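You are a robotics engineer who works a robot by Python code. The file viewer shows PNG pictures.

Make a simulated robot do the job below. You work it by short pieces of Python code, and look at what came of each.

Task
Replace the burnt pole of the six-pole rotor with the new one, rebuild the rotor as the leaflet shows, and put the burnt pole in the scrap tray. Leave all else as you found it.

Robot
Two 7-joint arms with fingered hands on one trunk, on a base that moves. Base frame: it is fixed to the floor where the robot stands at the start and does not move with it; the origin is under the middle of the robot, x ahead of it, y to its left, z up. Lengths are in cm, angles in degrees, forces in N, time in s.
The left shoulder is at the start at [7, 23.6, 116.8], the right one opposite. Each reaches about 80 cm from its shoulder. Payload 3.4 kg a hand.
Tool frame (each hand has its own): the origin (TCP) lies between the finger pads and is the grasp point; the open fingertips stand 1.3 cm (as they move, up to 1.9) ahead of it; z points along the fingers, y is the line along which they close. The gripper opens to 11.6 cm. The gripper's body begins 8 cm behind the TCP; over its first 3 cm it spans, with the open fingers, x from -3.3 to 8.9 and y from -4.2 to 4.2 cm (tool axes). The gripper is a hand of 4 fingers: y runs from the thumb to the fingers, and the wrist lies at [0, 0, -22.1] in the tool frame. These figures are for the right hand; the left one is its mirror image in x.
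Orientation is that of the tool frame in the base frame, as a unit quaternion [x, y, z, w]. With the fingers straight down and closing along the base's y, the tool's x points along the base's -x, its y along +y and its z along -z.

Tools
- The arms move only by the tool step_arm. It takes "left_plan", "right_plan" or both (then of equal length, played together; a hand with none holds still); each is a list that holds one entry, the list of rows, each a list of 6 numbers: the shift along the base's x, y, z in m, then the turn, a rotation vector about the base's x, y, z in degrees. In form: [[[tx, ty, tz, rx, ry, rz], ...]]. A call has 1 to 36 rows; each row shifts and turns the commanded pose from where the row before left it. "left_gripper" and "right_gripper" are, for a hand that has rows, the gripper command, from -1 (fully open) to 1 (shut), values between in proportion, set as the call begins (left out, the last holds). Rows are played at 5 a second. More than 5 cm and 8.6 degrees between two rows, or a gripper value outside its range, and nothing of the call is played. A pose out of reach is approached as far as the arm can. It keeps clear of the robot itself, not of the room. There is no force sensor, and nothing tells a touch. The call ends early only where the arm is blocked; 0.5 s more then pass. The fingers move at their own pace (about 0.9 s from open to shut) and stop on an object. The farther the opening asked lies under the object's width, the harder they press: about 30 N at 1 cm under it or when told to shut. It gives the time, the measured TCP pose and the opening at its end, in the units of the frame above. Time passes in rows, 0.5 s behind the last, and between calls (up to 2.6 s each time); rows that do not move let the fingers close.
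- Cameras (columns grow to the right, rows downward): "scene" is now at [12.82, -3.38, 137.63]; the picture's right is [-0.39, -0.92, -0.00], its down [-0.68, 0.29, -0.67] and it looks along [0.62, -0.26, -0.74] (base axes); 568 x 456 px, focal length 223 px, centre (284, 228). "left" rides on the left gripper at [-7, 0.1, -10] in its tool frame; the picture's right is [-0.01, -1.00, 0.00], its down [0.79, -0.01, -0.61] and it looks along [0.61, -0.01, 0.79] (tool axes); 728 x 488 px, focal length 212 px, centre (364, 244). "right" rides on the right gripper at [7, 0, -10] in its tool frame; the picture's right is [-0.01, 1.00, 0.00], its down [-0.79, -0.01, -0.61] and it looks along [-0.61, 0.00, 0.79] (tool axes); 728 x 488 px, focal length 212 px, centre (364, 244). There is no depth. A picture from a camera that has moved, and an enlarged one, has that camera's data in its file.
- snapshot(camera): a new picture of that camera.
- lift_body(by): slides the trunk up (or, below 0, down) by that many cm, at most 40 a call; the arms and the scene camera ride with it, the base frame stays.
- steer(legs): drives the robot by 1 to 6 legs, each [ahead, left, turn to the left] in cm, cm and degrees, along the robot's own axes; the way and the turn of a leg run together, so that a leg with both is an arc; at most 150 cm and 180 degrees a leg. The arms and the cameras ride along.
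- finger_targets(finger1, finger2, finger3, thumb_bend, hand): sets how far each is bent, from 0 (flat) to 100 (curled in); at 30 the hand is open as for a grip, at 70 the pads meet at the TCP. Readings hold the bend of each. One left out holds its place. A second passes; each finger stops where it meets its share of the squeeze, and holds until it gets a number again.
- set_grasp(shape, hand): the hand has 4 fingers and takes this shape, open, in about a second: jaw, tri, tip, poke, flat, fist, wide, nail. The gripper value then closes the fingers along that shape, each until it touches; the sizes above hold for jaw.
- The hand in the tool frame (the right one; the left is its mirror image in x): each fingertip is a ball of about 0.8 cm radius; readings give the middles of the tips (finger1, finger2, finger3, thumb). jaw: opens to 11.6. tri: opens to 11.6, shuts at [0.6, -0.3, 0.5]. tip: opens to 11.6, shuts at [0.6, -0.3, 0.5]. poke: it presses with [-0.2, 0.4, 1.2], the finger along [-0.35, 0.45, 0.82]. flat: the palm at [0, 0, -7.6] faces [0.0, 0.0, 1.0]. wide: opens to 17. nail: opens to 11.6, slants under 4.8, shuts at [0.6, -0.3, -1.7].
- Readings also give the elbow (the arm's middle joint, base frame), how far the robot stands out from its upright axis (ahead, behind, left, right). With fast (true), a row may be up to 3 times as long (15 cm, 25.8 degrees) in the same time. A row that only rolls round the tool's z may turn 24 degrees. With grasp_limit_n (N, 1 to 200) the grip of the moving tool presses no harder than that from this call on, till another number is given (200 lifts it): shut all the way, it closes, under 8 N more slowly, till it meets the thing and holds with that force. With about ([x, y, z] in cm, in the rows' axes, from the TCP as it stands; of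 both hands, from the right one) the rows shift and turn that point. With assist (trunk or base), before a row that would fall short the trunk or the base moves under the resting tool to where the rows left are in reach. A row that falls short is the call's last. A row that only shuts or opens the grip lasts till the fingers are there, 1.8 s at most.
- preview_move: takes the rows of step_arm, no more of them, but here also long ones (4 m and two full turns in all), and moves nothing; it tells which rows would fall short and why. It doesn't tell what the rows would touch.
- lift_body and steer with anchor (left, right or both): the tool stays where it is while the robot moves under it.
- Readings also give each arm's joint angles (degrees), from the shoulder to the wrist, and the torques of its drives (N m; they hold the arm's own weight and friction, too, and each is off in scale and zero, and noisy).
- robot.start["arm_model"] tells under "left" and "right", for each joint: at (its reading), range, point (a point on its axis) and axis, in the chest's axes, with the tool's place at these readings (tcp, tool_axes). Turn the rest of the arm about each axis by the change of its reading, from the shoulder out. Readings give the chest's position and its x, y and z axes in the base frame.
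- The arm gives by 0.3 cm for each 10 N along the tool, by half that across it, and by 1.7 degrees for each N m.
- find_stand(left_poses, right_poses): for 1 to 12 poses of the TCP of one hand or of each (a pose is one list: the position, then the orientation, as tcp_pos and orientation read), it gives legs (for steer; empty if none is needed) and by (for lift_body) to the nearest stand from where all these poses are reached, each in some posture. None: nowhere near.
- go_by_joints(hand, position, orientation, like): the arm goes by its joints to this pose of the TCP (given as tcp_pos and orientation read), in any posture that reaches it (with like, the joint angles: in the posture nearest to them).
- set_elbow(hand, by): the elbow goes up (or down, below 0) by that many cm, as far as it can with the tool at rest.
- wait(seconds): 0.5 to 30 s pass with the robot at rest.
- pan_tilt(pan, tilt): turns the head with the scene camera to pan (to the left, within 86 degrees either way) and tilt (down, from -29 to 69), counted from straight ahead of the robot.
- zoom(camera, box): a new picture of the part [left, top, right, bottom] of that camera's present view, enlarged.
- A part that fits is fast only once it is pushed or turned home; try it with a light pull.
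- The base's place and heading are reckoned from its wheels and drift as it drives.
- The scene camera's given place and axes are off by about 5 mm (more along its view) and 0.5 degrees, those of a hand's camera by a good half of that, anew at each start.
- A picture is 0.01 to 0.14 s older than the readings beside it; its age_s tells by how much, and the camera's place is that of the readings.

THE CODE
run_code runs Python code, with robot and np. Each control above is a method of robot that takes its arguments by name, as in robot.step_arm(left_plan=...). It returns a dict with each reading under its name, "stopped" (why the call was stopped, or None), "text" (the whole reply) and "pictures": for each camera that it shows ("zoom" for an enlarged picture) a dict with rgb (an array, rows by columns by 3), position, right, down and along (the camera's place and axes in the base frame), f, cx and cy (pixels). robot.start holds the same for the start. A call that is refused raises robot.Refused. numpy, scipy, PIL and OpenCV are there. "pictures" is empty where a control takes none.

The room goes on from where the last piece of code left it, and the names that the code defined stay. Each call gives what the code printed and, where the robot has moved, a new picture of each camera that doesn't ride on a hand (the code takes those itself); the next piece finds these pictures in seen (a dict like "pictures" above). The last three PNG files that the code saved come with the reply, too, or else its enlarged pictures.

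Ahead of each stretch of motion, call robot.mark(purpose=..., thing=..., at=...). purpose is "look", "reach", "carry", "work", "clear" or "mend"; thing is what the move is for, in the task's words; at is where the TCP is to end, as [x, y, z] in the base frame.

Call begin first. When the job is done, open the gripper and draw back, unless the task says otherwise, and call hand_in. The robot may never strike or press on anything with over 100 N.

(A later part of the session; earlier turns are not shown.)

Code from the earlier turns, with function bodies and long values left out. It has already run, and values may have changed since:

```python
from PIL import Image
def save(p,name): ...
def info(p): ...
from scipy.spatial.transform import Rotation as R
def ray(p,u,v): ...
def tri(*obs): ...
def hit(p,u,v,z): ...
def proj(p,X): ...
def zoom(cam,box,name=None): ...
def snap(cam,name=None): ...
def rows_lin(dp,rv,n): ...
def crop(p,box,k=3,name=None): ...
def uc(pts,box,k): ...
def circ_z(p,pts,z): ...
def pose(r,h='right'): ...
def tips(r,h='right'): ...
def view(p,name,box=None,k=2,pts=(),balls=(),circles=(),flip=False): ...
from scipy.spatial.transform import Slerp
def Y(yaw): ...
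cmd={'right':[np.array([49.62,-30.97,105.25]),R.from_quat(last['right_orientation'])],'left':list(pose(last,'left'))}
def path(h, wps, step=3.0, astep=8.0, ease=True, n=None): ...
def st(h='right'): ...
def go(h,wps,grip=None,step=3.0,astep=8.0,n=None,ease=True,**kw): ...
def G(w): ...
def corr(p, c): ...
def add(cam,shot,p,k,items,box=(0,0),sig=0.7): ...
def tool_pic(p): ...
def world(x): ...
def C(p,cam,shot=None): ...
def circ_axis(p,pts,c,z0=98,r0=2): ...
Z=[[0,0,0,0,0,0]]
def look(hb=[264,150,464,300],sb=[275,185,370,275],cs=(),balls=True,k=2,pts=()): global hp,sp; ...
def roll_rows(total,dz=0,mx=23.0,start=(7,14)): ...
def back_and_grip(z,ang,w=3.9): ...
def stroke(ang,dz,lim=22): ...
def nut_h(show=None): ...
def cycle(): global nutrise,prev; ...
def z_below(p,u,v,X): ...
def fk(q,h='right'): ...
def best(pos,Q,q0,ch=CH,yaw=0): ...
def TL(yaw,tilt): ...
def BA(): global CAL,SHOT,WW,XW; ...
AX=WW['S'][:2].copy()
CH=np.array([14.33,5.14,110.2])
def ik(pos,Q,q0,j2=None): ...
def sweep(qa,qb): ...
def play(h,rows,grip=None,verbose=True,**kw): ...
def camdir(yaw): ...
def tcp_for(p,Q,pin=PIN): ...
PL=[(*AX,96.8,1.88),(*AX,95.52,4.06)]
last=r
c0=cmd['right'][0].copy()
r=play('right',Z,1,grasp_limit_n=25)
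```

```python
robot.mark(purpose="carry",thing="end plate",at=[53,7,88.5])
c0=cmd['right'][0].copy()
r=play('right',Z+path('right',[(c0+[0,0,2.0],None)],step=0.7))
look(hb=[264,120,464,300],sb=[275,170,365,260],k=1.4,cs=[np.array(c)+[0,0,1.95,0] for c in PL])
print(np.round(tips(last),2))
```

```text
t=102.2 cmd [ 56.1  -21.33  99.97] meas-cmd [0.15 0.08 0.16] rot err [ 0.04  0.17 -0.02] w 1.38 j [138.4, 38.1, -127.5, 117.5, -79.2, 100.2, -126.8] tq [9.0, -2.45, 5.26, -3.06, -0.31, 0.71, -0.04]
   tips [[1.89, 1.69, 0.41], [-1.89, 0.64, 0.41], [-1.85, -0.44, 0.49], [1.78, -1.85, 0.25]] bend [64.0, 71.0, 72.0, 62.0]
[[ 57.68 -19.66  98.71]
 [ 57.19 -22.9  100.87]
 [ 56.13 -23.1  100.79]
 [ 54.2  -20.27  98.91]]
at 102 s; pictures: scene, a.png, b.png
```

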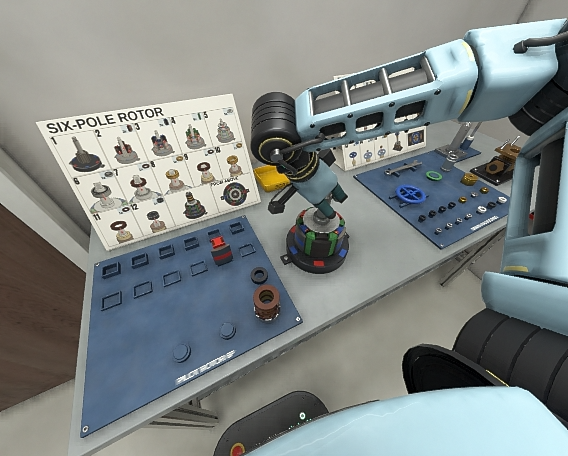

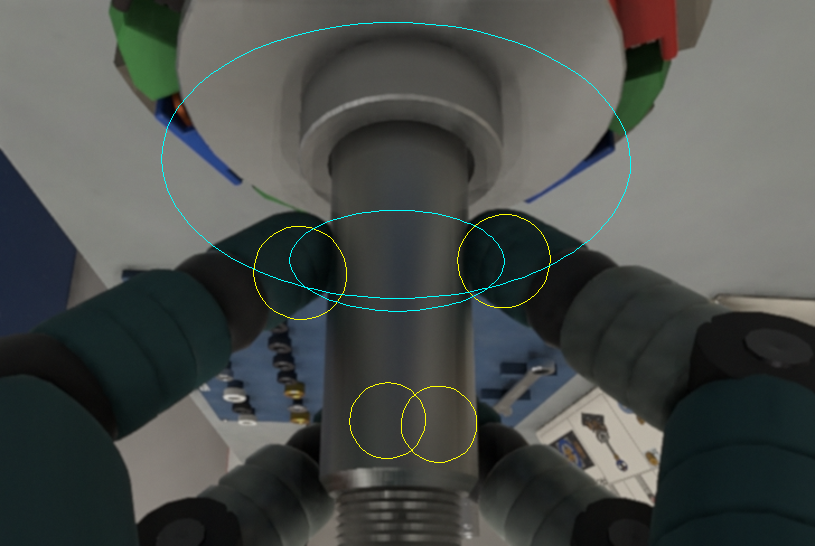

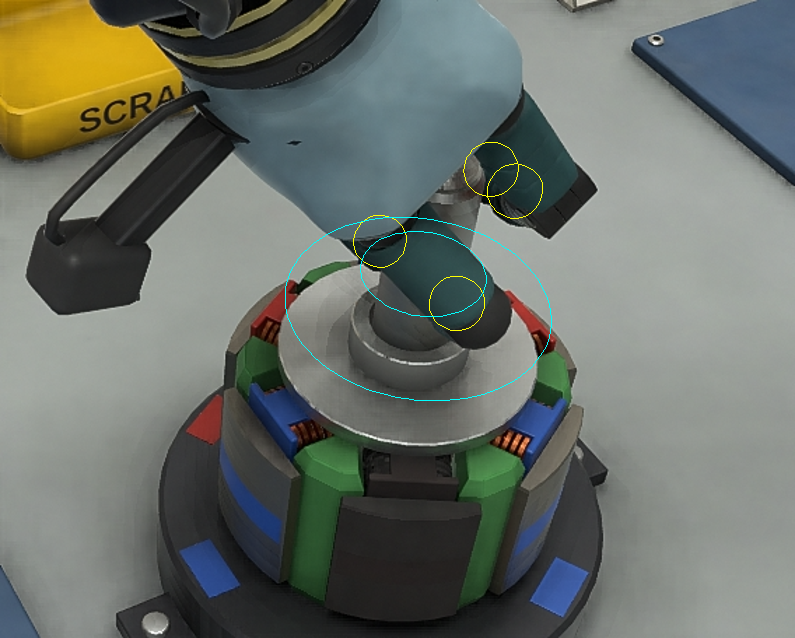

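```python
robot.mark(purpose="mend",thing="end plate",at=[56.05,-21.33,97.9])
r=play('right',Z,G(4.7),verbose=False)
r=go('right',[([56.05,-21.33,97.92],None)],step=0.8)
r=play('right',Z*8,1,grasp_limit_n=18)
look(hb=[284,150,444,290],sb=[275,170,365,260],k=1.4,cs=PL)
print(np.round(tips(last),2))
```

```text
t=104.6 cmd [ 56.05 -21.33  97.92] meas-cmd [0.01 0.03 0.1 ] rot err [ 0.13  0.06 -0.14] w 4.71 j [136.2, 38.1, -128.5, 118.7, -81.1, 98.4, -124.7] tq [8.07, -1.87, 5.1, -2.78, -0.13, 0.26, -0.04]
   tips [[1.9, 3.23, 0.43], [-1.88, 3.26, 0.56], [-1.89, -3.19, 0.5], [1.78, -3.18, 0.38]] bend [54.0, 54.0, 54.0, 53.0]
t=106.9 cmd [ 56.05 -21.33  97.92] meas-cmd [0.04 0.06 0.1 ] rot err [ 0.13  0.06 -0.14] w 2.18 j [136.2, 38.0, -128.5, 118.7, -81.1, 98.3, -124.7] tq [8.4, -1.57, 4.69, -2.16, -0.21, 0.25, -0.02]
   tips [[1.92, 2.6, 0.42], [-1.88, 0.45, 0.31], [-1.89, -0.6, 0.38], [1.84, -2.42, 0.43]] bend [58.0, 71.0, 71.0, 58.0]
[[ 58.42 -19.51  96.58]
 [ 56.83 -22.89  98.84]
 [ 55.8  -23.11  98.79]
 [ 53.49 -20.44  96.62]]
at 107 s; pictures: scene, a.png, b.png
```

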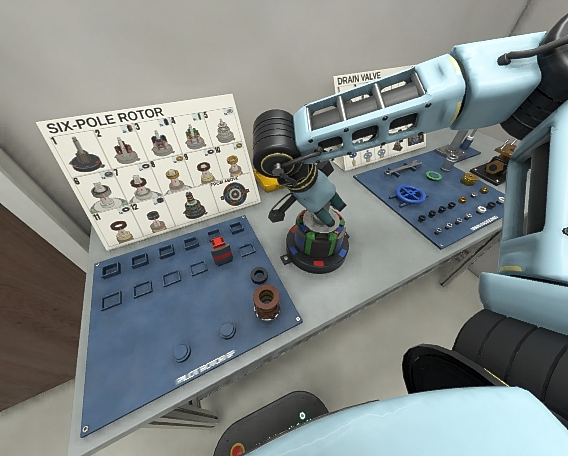

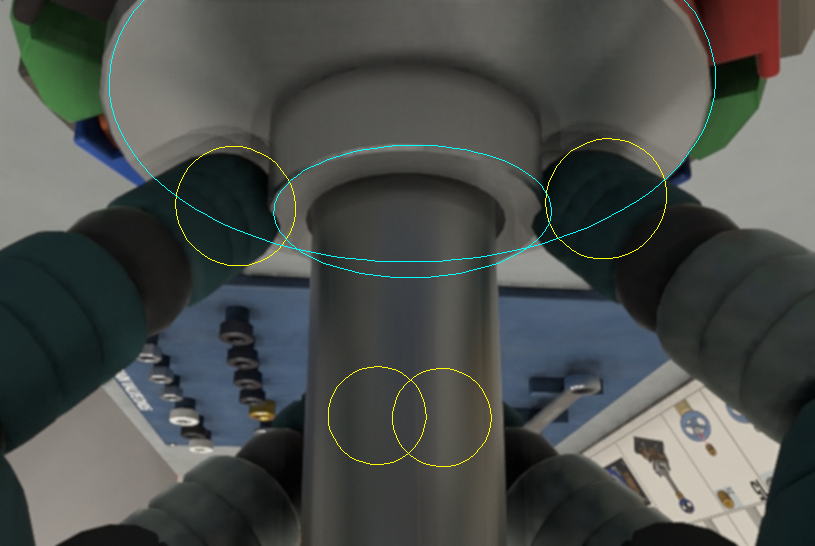

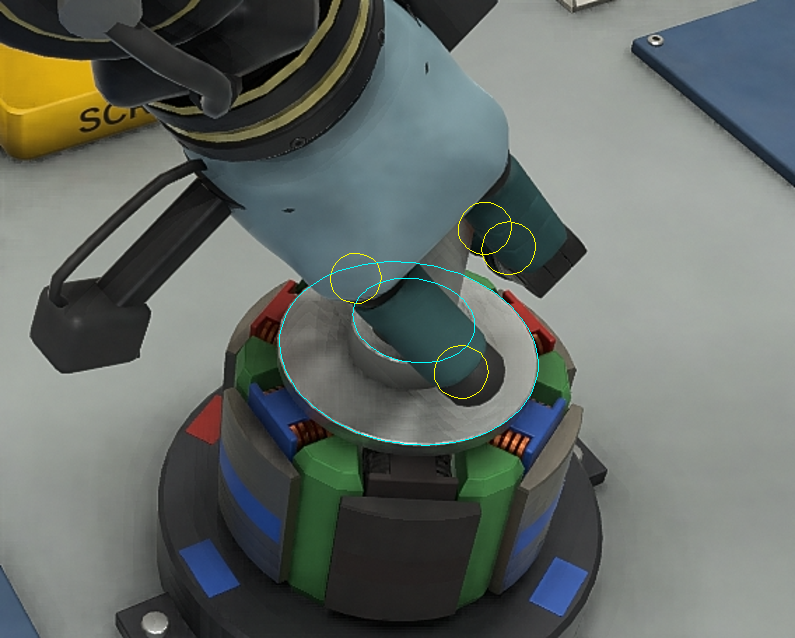

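```python
robot.mark(purpose="carry",thing="end plate",at=[53,7,88.5])
c0=cmd['right'][0].copy()
r=go('right',[(c0+[0,0,2.0],None)],step=0.6)
look(hb=[264,120,464,300],sb=[275,170,365,260],k=1.3,cs=[np.array(c)+[0,0,1.95,0] for c in PL])
print(np.round(tips(last),2))
```

```text
t=108.4 cmd [ 56.05 -21.33  99.92] meas-cmd [ 0.06 -0.06  0.19] rot err [ 0.04  0.17 -0.02] w 2.11 j [137.9, 38.5, -127.0, 117.6, -79.5, 100.6, -126.7] tq [8.96, -2.53, 5.47, -2.64, -0.38, 0.42, -0.01]
   tips [[1.87, 2.5, 0.5], [-1.94, 0.41, 0.4], [-1.89, -0.6, 0.38], [1.78, -2.29, 0.36]] bend [59.0, 72.0, 71.0, 59.0]
[[ 58.35 -19.73  98.62]
 [ 56.83 -23.11 100.89]
 [ 55.83 -23.23 100.88]
 [ 53.63 -20.55  98.8 ]]
at 108 s; pictures: scene, a.png, b.png
```

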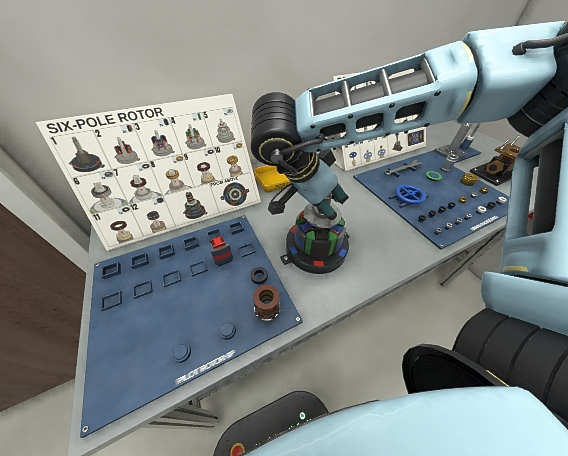

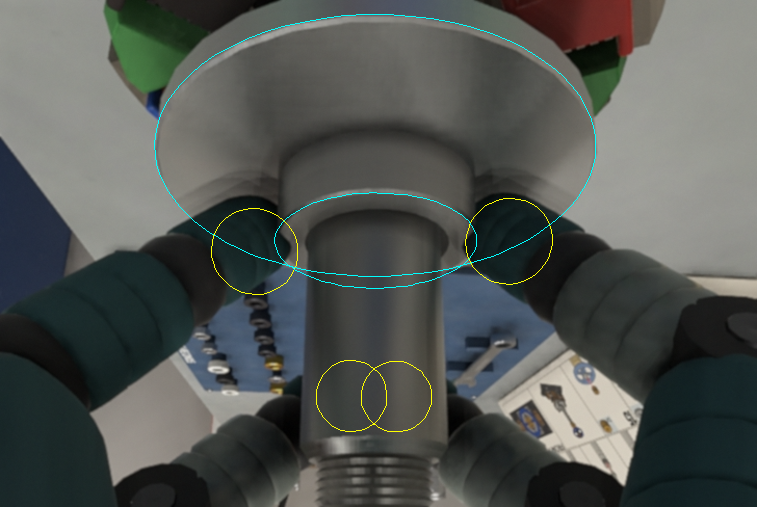

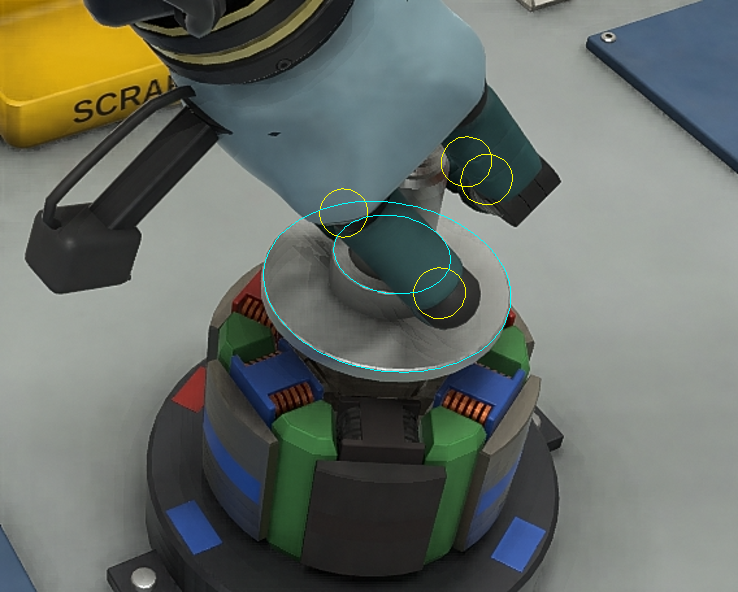

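```python
r=go('right',[([56.05,-21.33,108.5],None)],step=1.1)
look(hb=[264,120,464,300],sb=[275,130,375,260],k=1.3,cs=[np.array(c)+[0,0,10.55,0] for c in PL])
sR=C(zoom('scene',[290,200,345,260]),'scene'); view(sR,'c.png',k=2)
```

```text
t=110.9 cmd [ 56.05 -21.33 108.5 ] meas-cmd [-0.06  0.04 -0.04] rot err [ 0.04  0.17 -0.02] w 2.12 j [145.8, 37.6, -122.8, 110.4, -72.9, 108.8, -135.3] tq [8.07, -2.86, 4.98, -3.55, -0.41, 0.45, -0.06]
   tips [[1.87, 2.5, 0.5], [-1.94, 0.41, 0.4], [-1.89, -0.6, 0.38], [1.78, -2.29, 0.36]] bend [58.0, 72.0, 71.0, 59.0]
at 111 s; pictures: scene, a.png, b.png, c.png
```

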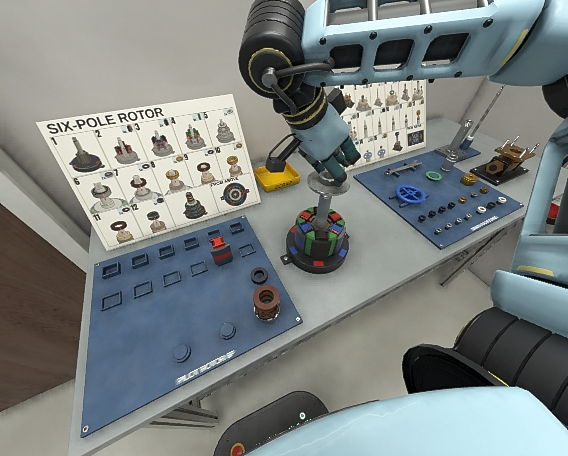

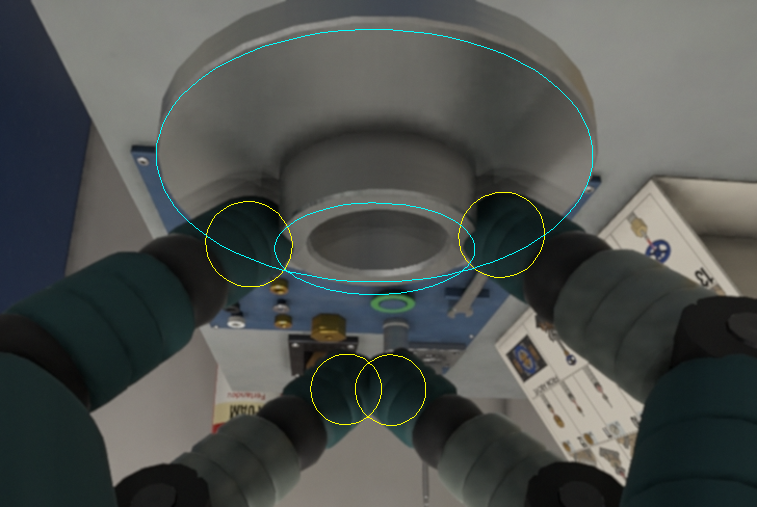

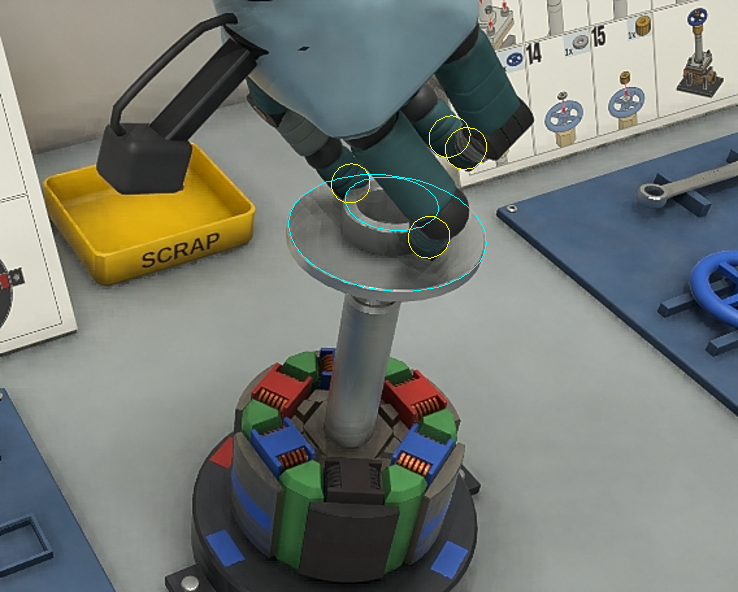

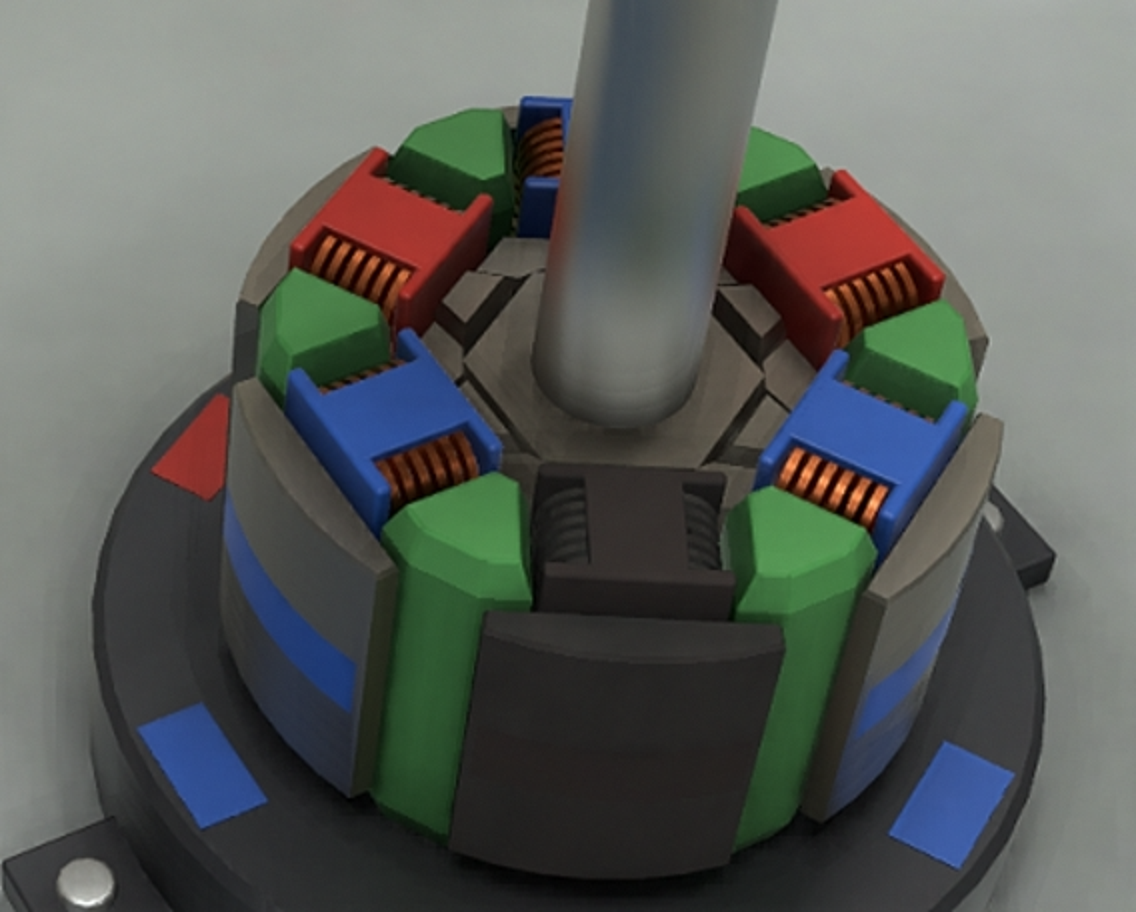

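```python
PLATE_OFF=np.array([56.05,-21.33,97.92])-np.array([*AX,95.07])   # TCP minus the plate's underside centre
PM=np.array([52.5,8.0,85.8])
tg=PM+PLATE_OFF
robot.mark(purpose="carry",thing="end plate",at=[float(x) for x in tg])
r=go('right',[([56.05,-21.1,109.8],None),([55,-13,109.0],None),([53,3,99],None),(tg+[0,0,5],None),(tg+[0,0,1.6],None)],step=2.6)
dd=np.r_[PM-np.array([*AX,95.07])+[0,0,1.6],0]
look(hb=[234,60,494,300],sb=[185,245,285,330],k=1.4,cs=[np.array(c)+dd for c in PL]+[(*PM,4.06)])
```

```text
t=115.1 cmd [52.67  6.81 90.25] meas-cmd [0.02 0.01 0.02] rot err [ 0.04  0.17 -0.02] w 2.11 j [120.8, -18.5, -120.1, 81.1, -60.6, 94.0, -107.0] tq [9.48, 4.0, 4.06, -2.8, -0.2, 0.46, 0.0]
   tips [[1.87, 2.5, 0.5], [-1.94, 0.41, 0.4], [-1.89, -0.6, 0.38], [1.78, -2.29, 0.36]] bend [58.0, 72.0, 71.0, 59.0]
at 115 s; pictures: scene, a.png, b.png
```

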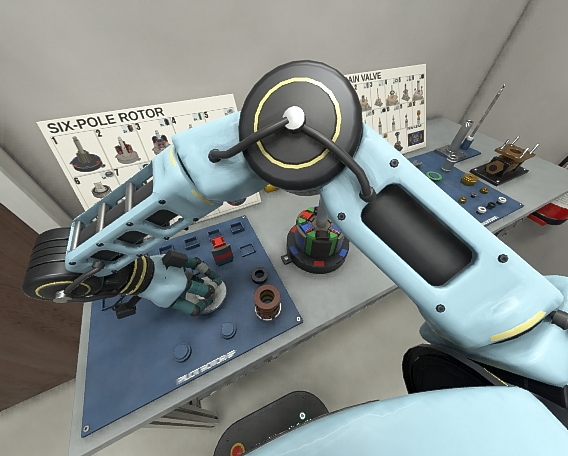

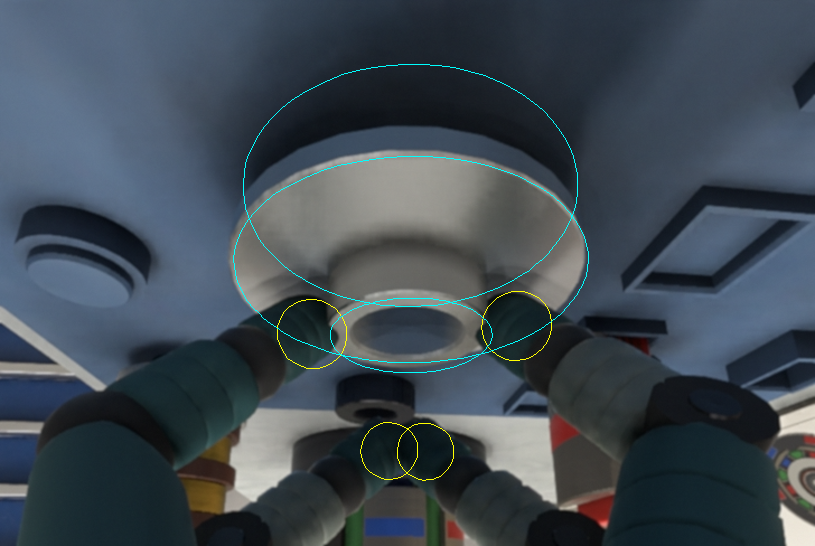

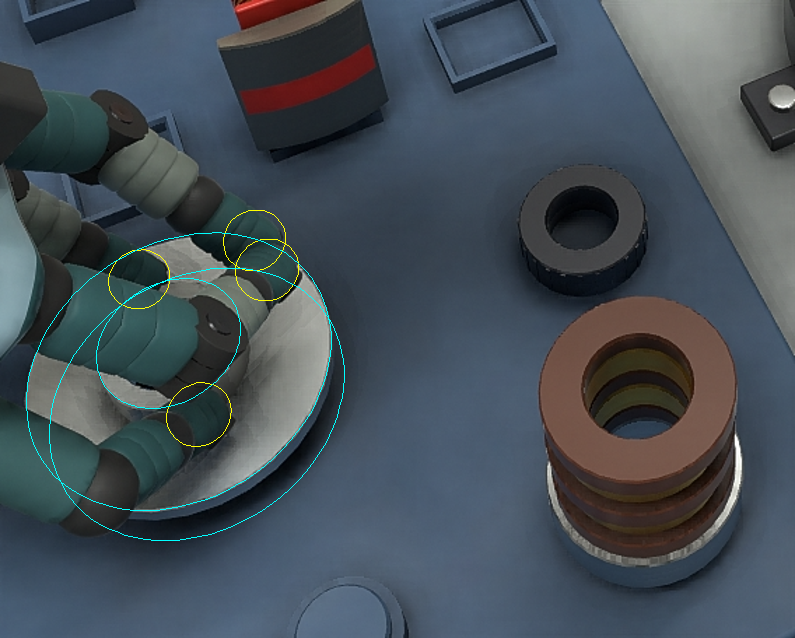

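```python
r=go('right',[(tg+[0,0,0.18],None)],step=0.5)
PLATE_POSE=cmd['right'][0].copy()
robot.mark(purpose="clear",thing="end plate",at=[53,4,97])
r=play('right',Z,G(4.8))
dd=np.r_[PM-np.array([*AX,95.07])+[0,0,0.1],0]
look(hb=[234,60,494,300],sb=[185,245,285,330],k=1.3,cs=[np.array(c)+dd for c in PL])
```

```text
t=116.3 cmd [52.67  6.81 88.83] meas-cmd [-0.    0.07  0.06] rot err [0.06 0.02 0.03] w 2.12 j [116.2, -17.7, -118.8, 80.8, -65.0, 95.2, -105.1] tq [9.62, 2.79, 4.25, -2.65, -0.12, 0.34, 0.0]
   tips [[1.87, 2.5, 0.5], [-1.94, 0.41, 0.4], [-1.89, -0.6, 0.38], [1.78, -2.29, 0.36]] bend [59.0, 72.0, 71.0, 59.0]
t=117.5 cmd [52.67  6.81 88.83] meas-cmd [-0.02  0.08  0.06] rot err [0.06 0.02 0.03] w 4.87 j [116.2, -17.7, -118.8, 80.8, -65.0, 95.1, -105.1] tq [9.6, 3.13, 4.33, -2.76, -0.06, 0.4, -0.07]
   tips [[1.97, 3.24, 0.51], [-1.93, 3.27, 0.52], [-1.87, -3.11, 0.55], [1.77, -3.38, 0.52]] bend [53.0, 54.0, 54.0, 53.0]
at 118 s; pictures: scene, a.png, b.png
```

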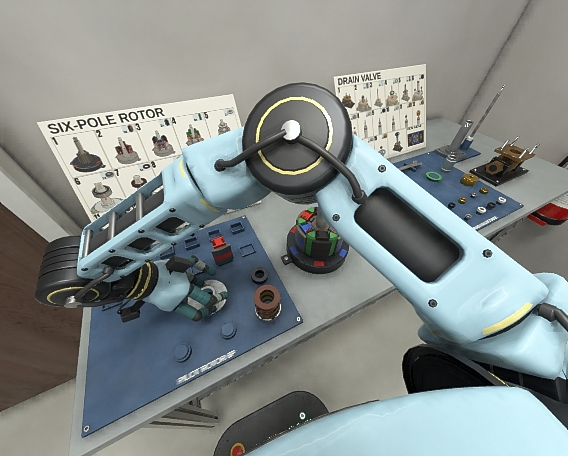

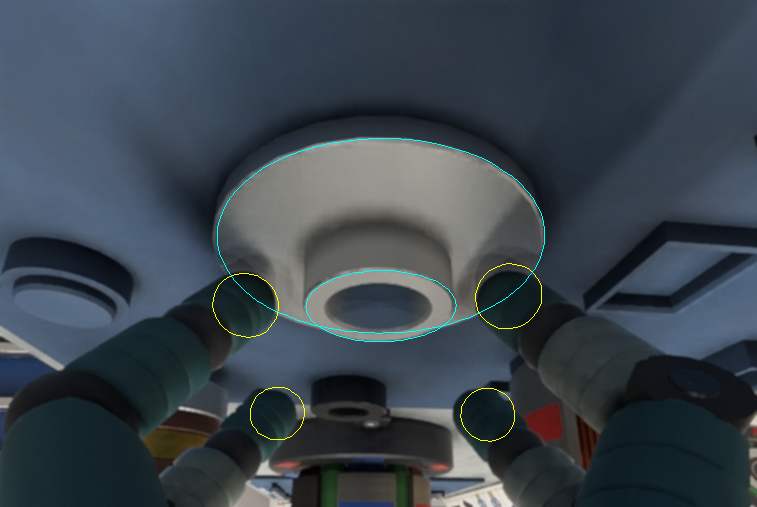

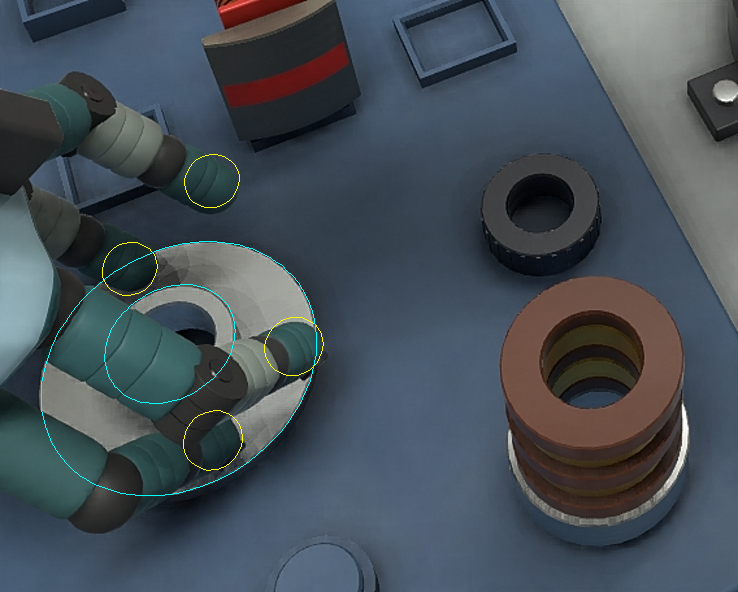

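```python
TH=XW[5]
def loc(X,th=None):
    th=np.radians(TH if th is None else th);d=np.array(X[:2])-AX
    return np.round([d@[np.cos(th),np.sin(th)],d@[-np.sin(th),np.cos(th)],X[2]],2).tolist()
def wld(u,v,z,th=None):
    th=np.radians(TH if th is None else th)
    return np.array([AX[0]+u*np.cos(th)-v*np.sin(th),AX[1]+u*np.sin(th)+v*np.cos(th),z])
fl=uc([(288,372),(374,490),(888,510),(966,405),(291,245),(375,148),(943,278),(843,170),(538,578),(733,585)],(0,0),2)
print('flange outer corners',circ_axis(sR,fl,AX), [circ_z(sR,fl,z) for z in (94.6,95.0)])
sh_=uc([(486,612),(781,623),(397,568),(256,377),(866,594),(981,412)],(0,0),2)
print('shoe back corners',circ_axis(sR,sh_,AX))
def L(pts,z,th=None): return [loc(hit(sR,u/2,v/2,z),th)[:2] for u,v in pts]
print('bobbin',L([(540,465),(725,472),(538,578),(733,585),(588,475),(683,478),(588,562),(687,567)],94.95))
print('shoe',L([(486,612),(781,623),(484,634),(783,645),(632,662)],94.1))
print('blue shoes',L([(397,568),(378,577)],94.1),L([(866,594),(884,600)],94.1))
print('wedge L top',L([(409,509),(494,472),(518,480),(518,553),(490,566),(440,553)],94.95,TH-30))
print('wedge L chamfer',L([(383,535),(432,581),(480,598),(530,600)],94.55,TH-30))
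print('wedge R top',L([(771,486),(747,505),(748,567),(795,578),(843,555),(864,525)],94.95,TH+30))
print('hub',L([(465,358),(535,278),(718,295),(762,372),(703,463),(530,455)],94.0))
print('foot red L',L([(508,278),(478,272),(445,300),(468,322)],94.0,TH-120))
view(sR,'a.png',box=(150,140,500,400),k=3.2)
```

```text
flange outer corners (array([94.85,  5.11]), 0.163) [(array([ 56.11 , -20.256,   5.152]), np.float64(0.126)), (array([ 55.791, -20.016,   5.096]), np.float64(0.124))]
shoe back corners (array([94.1 ,  5.44]), 0.06)
bobbin [[2.97, -1.34], [2.93, 1.3], [5.1, -1.44], [5.04, 1.26], [3.12, -0.66], [3.08, 0.69], [4.75, -0.73], [4.75, 0.64]]
shoe [[5.05, -2.07], [4.97, 2.08], [5.45, -2.11], [5.37, 2.06], [5.81, -0.06]]
blue shoes [[4.33, -3.32], [4.51, -3.6]] [[4.36, 3.32], [4.45, 3.56]]
wedge L top [[5.02, -0.82], [3.74, -0.15], [3.67, 0.2], [4.88, 0.85], [5.31, 0.64], [5.49, -0.06]]
wedge L chamfer [[5.33, -1.02], [5.68, -0.03], [5.59, 0.68], [5.23, 1.27]]
wedge R top [[3.7, 0.1], [3.85, -0.41], [4.81, -1.05], [5.27, -0.57], [5.22, 0.27], [4.89, 0.86]]
hub [[0.02, -2.26], [-1.77, -1.14], [-1.59, 1.67], [0.0, 2.21], [1.91, 1.2], [1.93, -1.34]]
foot red L [[2.22, -0.72], [2.67, -0.59], [2.8, 0.24], [2.28, 0.45]]
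at 118 s; pictures: a.png
```

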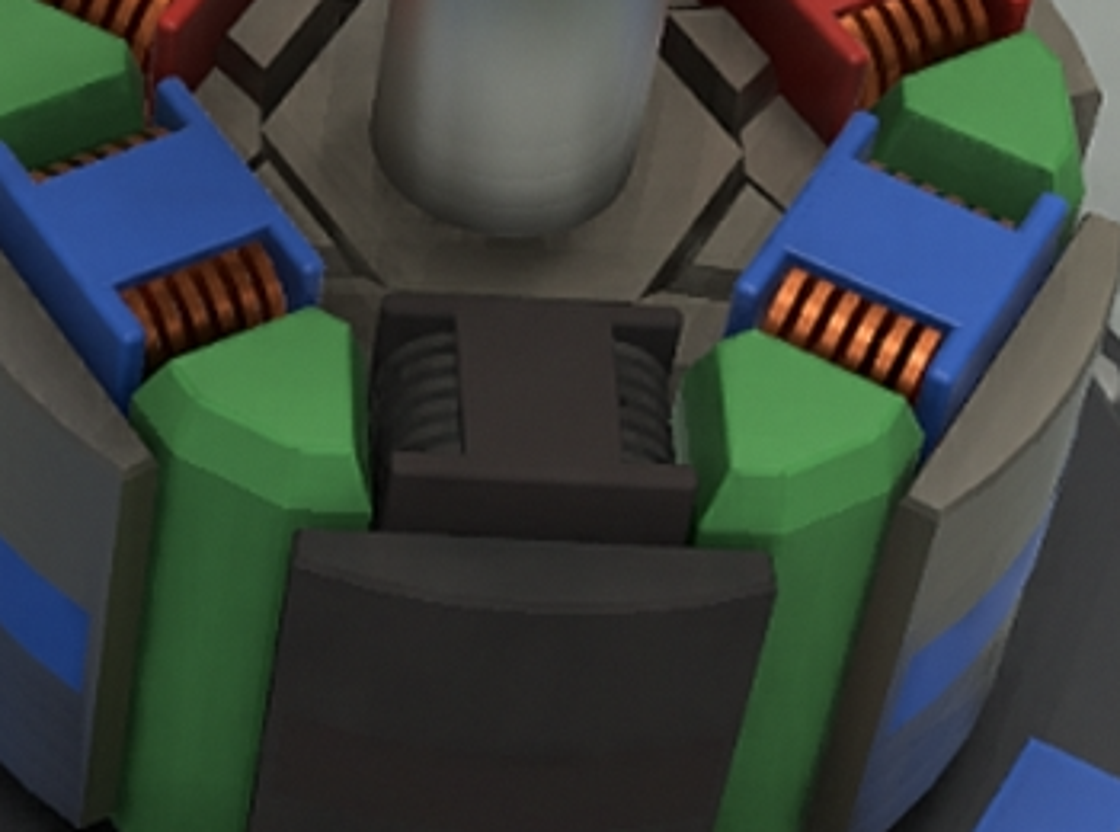

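```python
def QPOLE(th,al=25,ph=30):
    v=np.array([-np.sin(np.radians(th)),np.cos(np.radians(th)),0])
    return R.from_rotvec(v*np.radians(al))*TL(th+90,ph)
def hand_caps(t,Q,ty):
    caps=[]
    for n,(x,s) in zip(('f1','f2','f3','th'),((1.9,1),(-1.9,1),(-1.9,-1),(1.9,-1))):
        y=ty if np.isscalar(ty) else ty[len(caps)//2]
        kn=3.2+0.5*y; tip=[x,s*y,0.48]; k=[x,s*kn,0.48-np.sqrt(4.6**2-(kn-y)**2)]; b=[x,s*2.9,-8.3]
        caps+=[(n+'d',t+Q.apply(tip),t+Q.apply(k),0.8,1.1),(n+'p',t+Q.apply(k),t+Q.apply(b),1.1,1.2)]
    return caps
def shaft_clear(t,Q,ty):
    out={}
    for n,a,b,r0,r1 in hand_caps(t,Q,ty):
        s=np.linspace(0,1,15)[:,None];P=a+(b-a)*s;rr=r0+(r1-r0)*s[:,0]
        dr=np.maximum(np.linalg.norm(P[:,:2]-AX,axis=1)-1.25,0);dz=np.maximum(P[:,2]-104.72,0)
        out[n]=round(float((np.hypot(dr,dz)-rr).min()),2)
    return out
Qp=QPOLE(TH); TY=2.75
F1=np.array([1.9,TY,0.48])
tg=tcp_for(wld(2.15,0,95.35),Qp,F1)
print('tcp',tg,[loc(tg+Qp.apply([x,y,.48])) for x,y in ((1.9,TY),(-1.9,TY),(-1.9,-TY),(1.9,-TY))],'cam',loc(tg+Qp.apply([7,0,-10])))
print(shaft_clear(tg,Qp,TY)); print(shaft_clear(tg+[0,0,5],Qp,[2.4,.6,.6,2.4]))
qn=np.array(last['right_joint angles'])
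for n,p_,Q_ in (('grasp',tg,Qp),('lift',tg+[0,0,9],Qp),('new',[61,1.5,93],QPOLE(183.3)),('tray',[86,-21,94],QPOLE(220))): print(n,best(p_,Q_,qn,CH))
U=wld(1,0,0)-wld(0,0,0)
pre=tg+U*0.5+[0,0,1.3]
wp=[(cmd['right'][0]+[0,0.3,4],None),([52,-3,101],Slerp([0,1],R.concatenate([cmd['right'][1],Qp]))(0.5)),(tg+U*2.5+[0,0,4],Qp),(pre,None)]
rows=path('right',wp,step=3); print(len(rows),robot.preview_move(right_plan=[rows])['text'])
t,Q=cmd['right'][0].copy(),cmd['right'][1]
for w in rows:
    t=t+np.array(w[:3])*100;Q=R.from_rotvec(np.radians(w[3:]))*Q;print(min(shaft_clear(t,Q,3).values()),np.round(min(c[1][2] for c in hand_caps(t,Q,3)),1),end=' | ')
```

```text
tcp [ 50.58031016 -19.05009819  95.42553725] [[2.15, 0.0, 95.35], [2.95, 3.29, 97.07], [7.94, 3.29, 94.75], [7.13, 0.0, 93.03]] cam [7.4, -9.66, 100.1]
{'f1d': 0.06, 'f1p': 0.59, 'f2d': 0.73, 'f2p': 0.73, 'f3d': 6.54, 'f3p': 8.81, 'thd': 5.08, 'thp': 8.2}
{'f1d': 0.32, 'f1p': 0.65, 'f2d': 1.58, 'f2p': 1.58, 'f3d': 4.78, 'f3p': 7.69, 'thd': 4.77, 'thp': 8.01}
grasp (15.0, 0.0, [136, 33, -129, 129, -78, 97, -68])
lift (15.0, 0.0, [153, 31, -130, 124, -66, 100, -80])
new (22.0, 0.0, [118, -1, -116, 94, -88, 92, -89])
tray (25.0, 0.0, [109, 30, -122, 66, -97, 52, -170])
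14 every row is in reach
right fingertips at the last pose, as now bent (base frame): [[53.9, -19.2, 96.9], [51.7, -21.7, 98.6], [46.5, -19.1, 95.9], [48.5, -16.6, 94.2]]
23.5 89.3 | 23.54 91.2 | 23.29 92.9 | 21.61 95.0 | 18.8 97.0 | 15.36 98.5 | 12.13 98.9 | 8.69 98.7 | 5.57 98.3 | 3.88 97.9 | 3.17 97.5 | 2.44 97.0 | 1.61 96.0 | 0.35 94.2 |
at 118 s; pictures: scene
```

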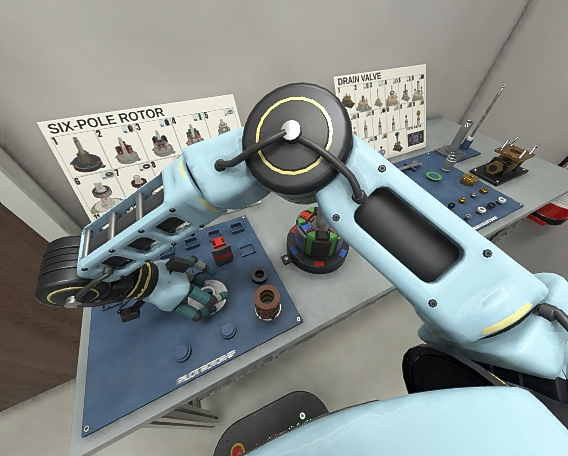

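```python
robot.mark(purpose="reach",thing="burnt pole",at=[float(x) for x in tg])
r=play('right',rows,G(3.9))
def polepts(th=None,dz=0,o=None):
    P=[(2.95,-1.35,94.95),(2.95,1.35,94.95),(5.05,-1.35,94.95),(5.05,1.35,94.95),(5.02,-2.08,94.1),(5.42,-2.08,94.1),(5.02,2.08,94.1),(5.42,2.08,94.1),(5.8,0,94.1)]
    return [wld(u,v,z+dz,th)+(0 if o is None else o) for u,v,z in P]
look(hb=[264,110,464,290],sb=[285,190,355,265],k=1.8,pts=polepts(),cs=[(*AX,94.0,1.25)])
print([loc(x) for x in tips(last)])
```

```text
t=121.0 cmd [ 50.13 -18.83  96.73] meas-cmd [ 0.02 -0.03 -0.01] rot err [-0.3   0.22  0.03] w 3.79 j [142.5, 29.9, -131.4, 129.5, -73.0, 94.1, -69.4] tq [7.49, -1.04, 3.83, -2.91, -0.22, 0.36, -0.06]
   tips [[1.9, 2.73, 0.49], [-1.84, 2.7, 0.44], [-1.93, -2.72, 0.5], [1.8, -2.72, 0.45]] bend [57.0, 57.0, 57.0, 57.0]
[[2.64, 0.03, 96.62], [3.47, 3.23, 98.36], [8.38, 3.36, 96.07], [7.61, 0.11, 94.4]]
at 121 s; pictures: scene, a.png, b.png
```

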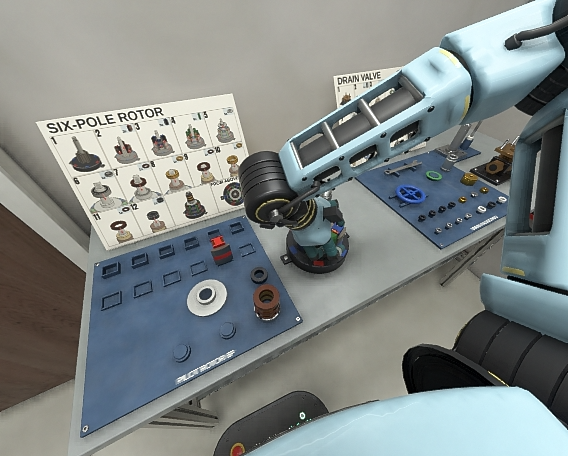

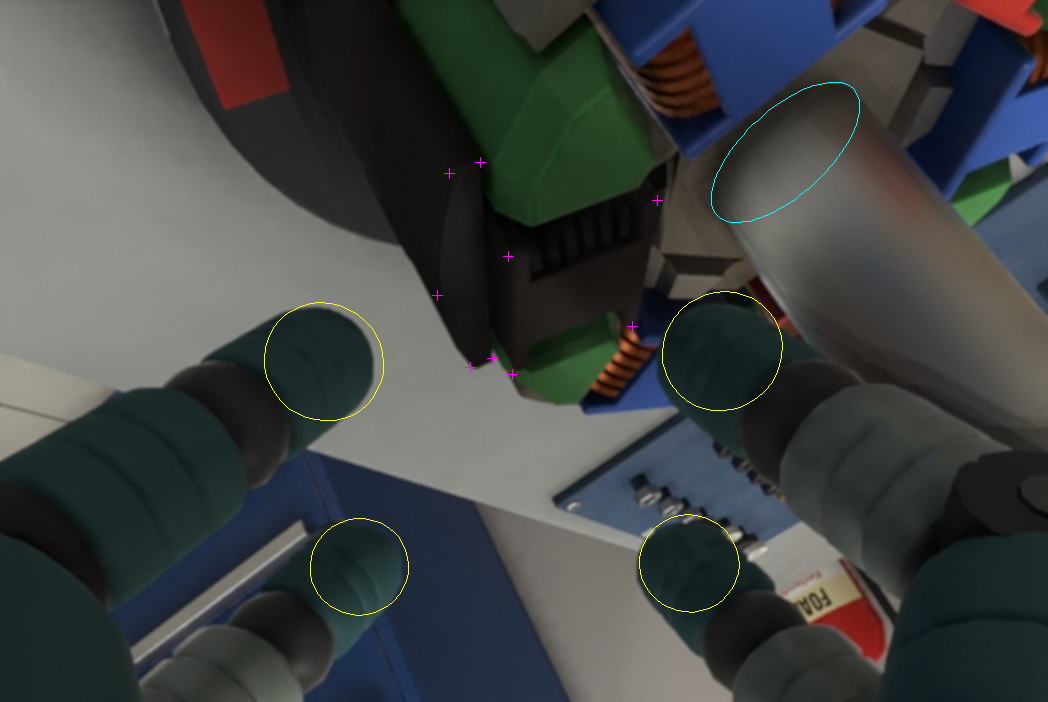

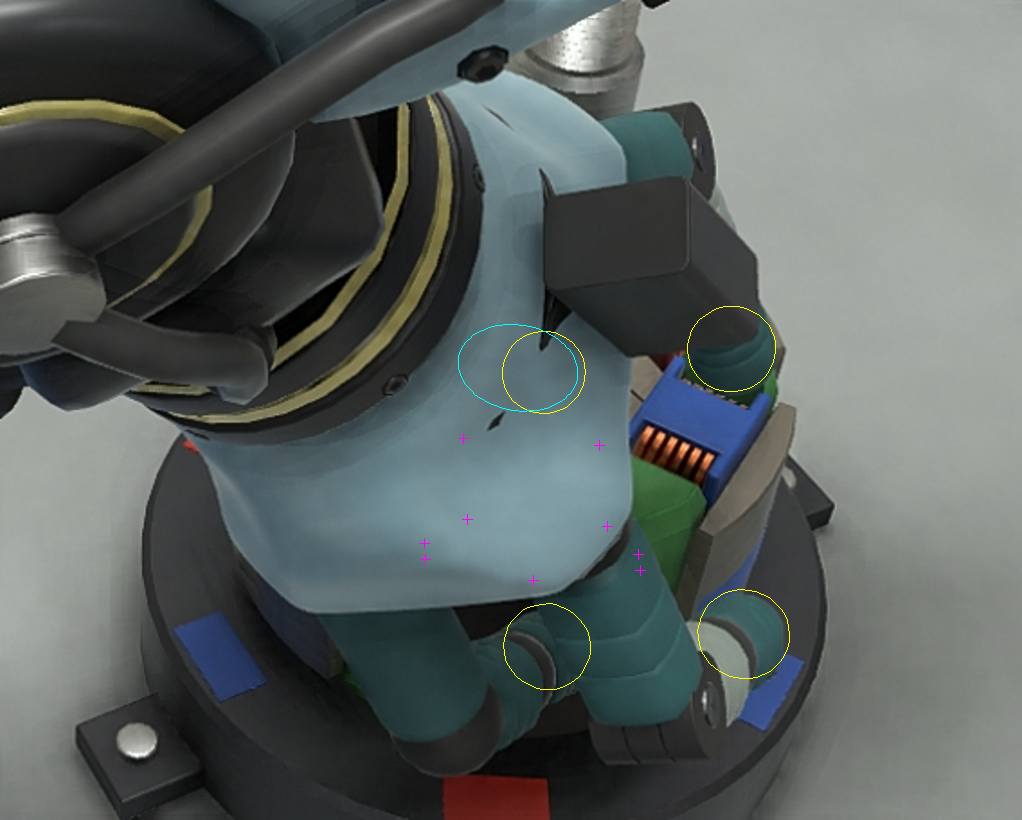

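```python
r=go('right',[(tg+U*0.08+[0,0,0.5],None),(tg+U*0.03,None)],step=0.5)
print([loc(x) for x in tips(last)])
look(hb=[284,130,444,260],sb=[285,190,355,265],k=1.5,pts=polepts()); Image.open('a.png').save('c.png')
r=play('right',Z*8,1,grasp_limit_n=24)
print([loc(x) for x in tips(last)])
hp=C(zoom('right',[284,130,444,260]),'right'); view(hp,'a.png',k=1.2,pts=polepts(),balls=tips(last))
import os; os.remove('b.png')
```

```text
t=122.1 cmd [ 50.55 -19.04  95.43] meas-cmd [-0.09 -0.05  0.  ] rot err [-0.3   0.22  0.03] w 3.79 j [140.7, 29.5, -132.6, 129.2, -75.0, 92.8, -68.7] tq [7.62, -1.61, 4.03, -2.63, -0.21, 0.34, 0.0]
   tips [[1.9, 2.73, 0.49], [-1.84, 2.7, 0.44], [-1.93, -2.72, 0.5], [1.8, -2.72, 0.45]] bend [57.0, 57.0, 57.0, 57.0]
[[2.26, 0.09, 95.33], [3.09, 3.3, 97.07], [8.0, 3.42, 94.78], [7.23, 0.18, 93.11]]
t=125.0 cmd [ 50.55 -19.04  95.43] meas-cmd [-0.12 -0.04  0.  ] rot err [-0.26  0.37 -0.01] w 1.62 j [140.7, 29.5, -132.6, 129.2, -75.0, 92.7, -68.7] tq [8.08, -0.83, 4.34, -2.69, -0.35, 0.3, 0.01]
   tips [[1.89, 2.41, 0.47], [-1.85, 0.65, 0.27], [-1.89, -0.57, 0.26], [1.79, -1.79, 0.47]] bend [59.0, 71.0, 72.0, 63.0]
[[2.59, 0.1, 95.2], [5.04, 3.23, 96.34], [6.16, 3.26, 95.86], [6.42, 0.2, 93.49]]
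at 125 s; pictures: scene, c.png, a.png
```

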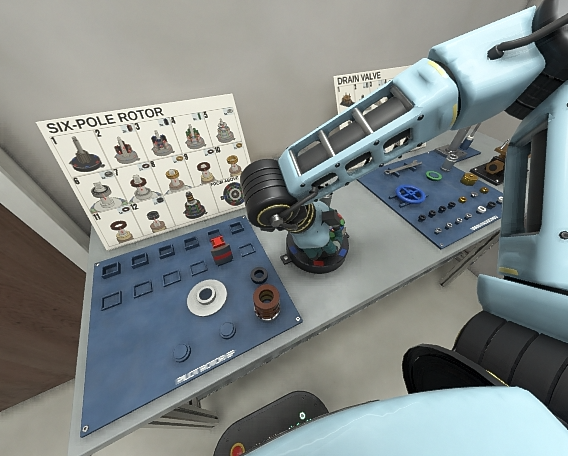

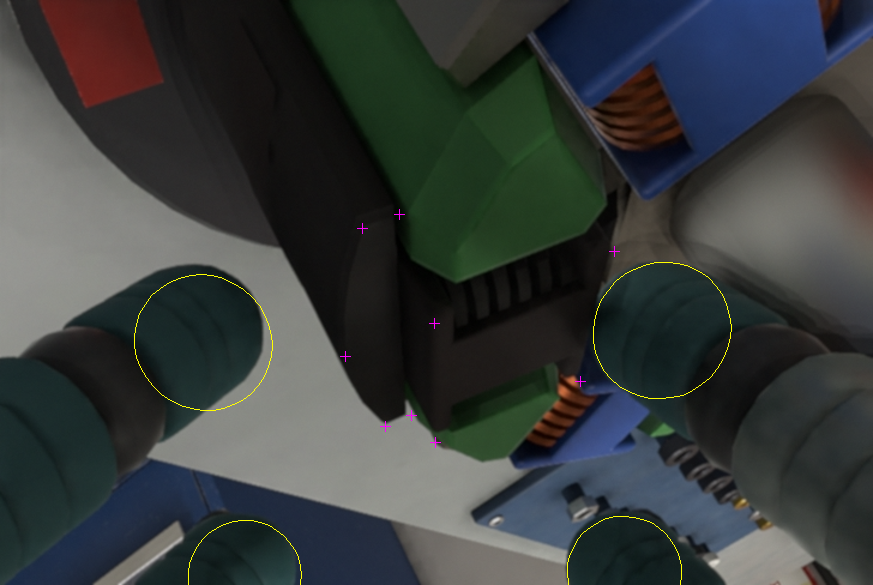

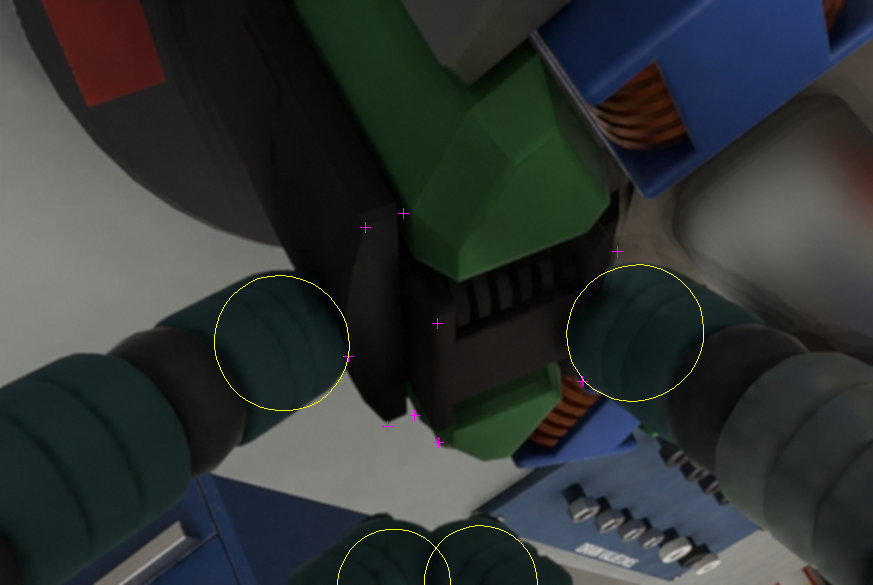

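```python
hp_grip=hp; POLE_TCP=cmd['right'][0].copy()
robot.mark(purpose="carry",thing="burnt pole",at=[86,-21,94])
r=go('right',[(POLE_TCP+[0,0,1.2],None)],step=0.3)
print([loc(x) for x in tips(last)])
hp=C(zoom('right',[264,90,464,280]),'right'); view(hp,'a.png',k=1.4,pts=polepts(dz=1.2),balls=tips(last))
```

```text
t=126.7 cmd [ 50.55 -19.04  96.63] meas-cmd [-0.01  0.06  0.11] rot err [-0.33  0.27  0.18] w 0.64 j [142.1, 30.4, -131.6, 128.8, -73.9, 94.2, -70.1] tq [7.27, -1.16, 3.79, -2.39, 0.16, 0.07, -0.06]
   tips [[1.92, 1.08, 0.39], [-1.92, 0.75, 0.53], [-1.85, -0.75, 0.65], [1.82, -1.2, 0.33]] bend [68.0, 70.0, 70.0, 66.0]
[[3.77, -0.11, 96.01], [4.81, 3.28, 97.52], [6.11, 3.29, 96.77], [5.88, -0.04, 95.14]]
at 127 s; pictures: scene, a.png
```

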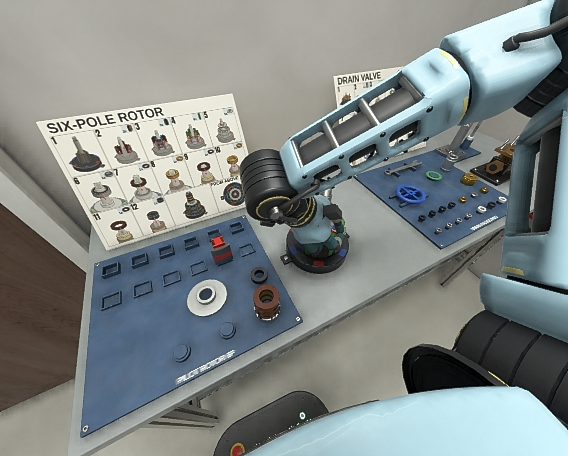

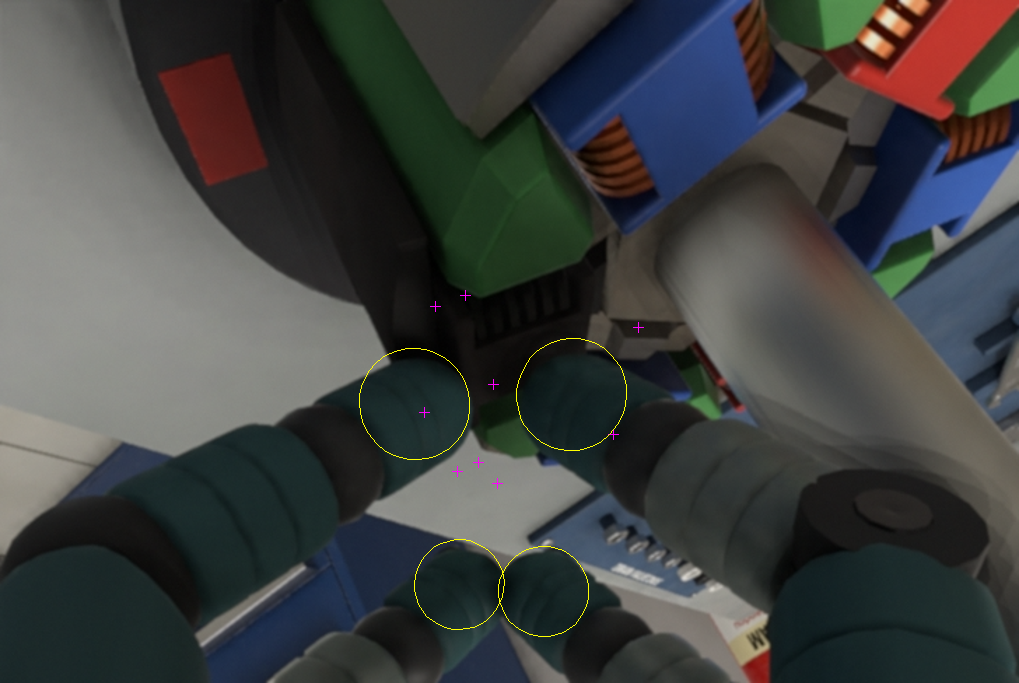

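```python
V=wld(0,1,0)-wld(0,0,0)
robot.mark(purpose="mend",thing="burnt pole",at=[float(x) for x in POLE_TCP+[0,0,-0.35]])
r=play('right',Z,G(3.7),verbose=False)
t2=POLE_TCP-U*0.2-V*0.08+[0,0,-0.3]
r=go('right',[(t2+U*0.04+[0,0,0.6],None),(t2,None)],step=0.5)
print([loc(x) for x in tips(last)])
hp=C(zoom('right',[284,130,444,260]),'right'); view(hp,'c.png',k=1.2,pts=polepts(),balls=tips(last))
r=play('right',Z*8,1,grasp_limit_n=200)
print([loc(x) for x in tips(last)])
hp=C(zoom('right',[284,130,444,260]),'right'); view(hp,'a.png',k=1.2,pts=polepts(),balls=tips(last))
```

```text
t=129.5 cmd [ 50.77 -19.05  95.13] meas-cmd [-0.06 -0.01  0.02] rot err [-0.24  0.16  0.17] w 3.75 j [140.5, 29.0, -133.2, 128.8, -75.3, 92.1, -68.8] tq [8.42, -1.56, 4.0, -2.41, -0.07, 0.4, -0.05]
   tips [[1.89, 2.7, 0.47], [-1.9, 2.65, 0.41], [-1.93, -2.68, 0.48], [1.96, -2.69, 0.43]] bend [57.0, 58.0, 57.0, 57.0]
[[2.08, -0.05, 95.06], [2.94, 3.19, 96.82], [7.76, 3.28, 94.53], [6.97, -0.11, 92.78]]
t=131.8 cmd [ 50.77 -19.05  95.13] meas-cmd [-0.11 -0.02 -0.01] rot err [-0.11  0.32  0.01] w 1.78 j [140.5, 29.0, -133.2, 128.8, -75.2, 92.0, -68.9] tq [8.17, -0.68, 4.25, -3.18, -0.5, 0.51, 0.02]
   tips [[1.93, 2.28, 0.33], [-1.89, 0.47, 0.3], [-1.9, -0.42, 0.45], [1.81, -1.83, 0.27]] bend [60.0, 71.0, 72.0, 61.0]
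[[2.55, -0.12, 94.93], [5.0, 3.17, 95.95], [5.76, 3.26, 95.46], [6.32, -0.04, 93.31]]
at 132 s; pictures: scene, c.png, a.png
```

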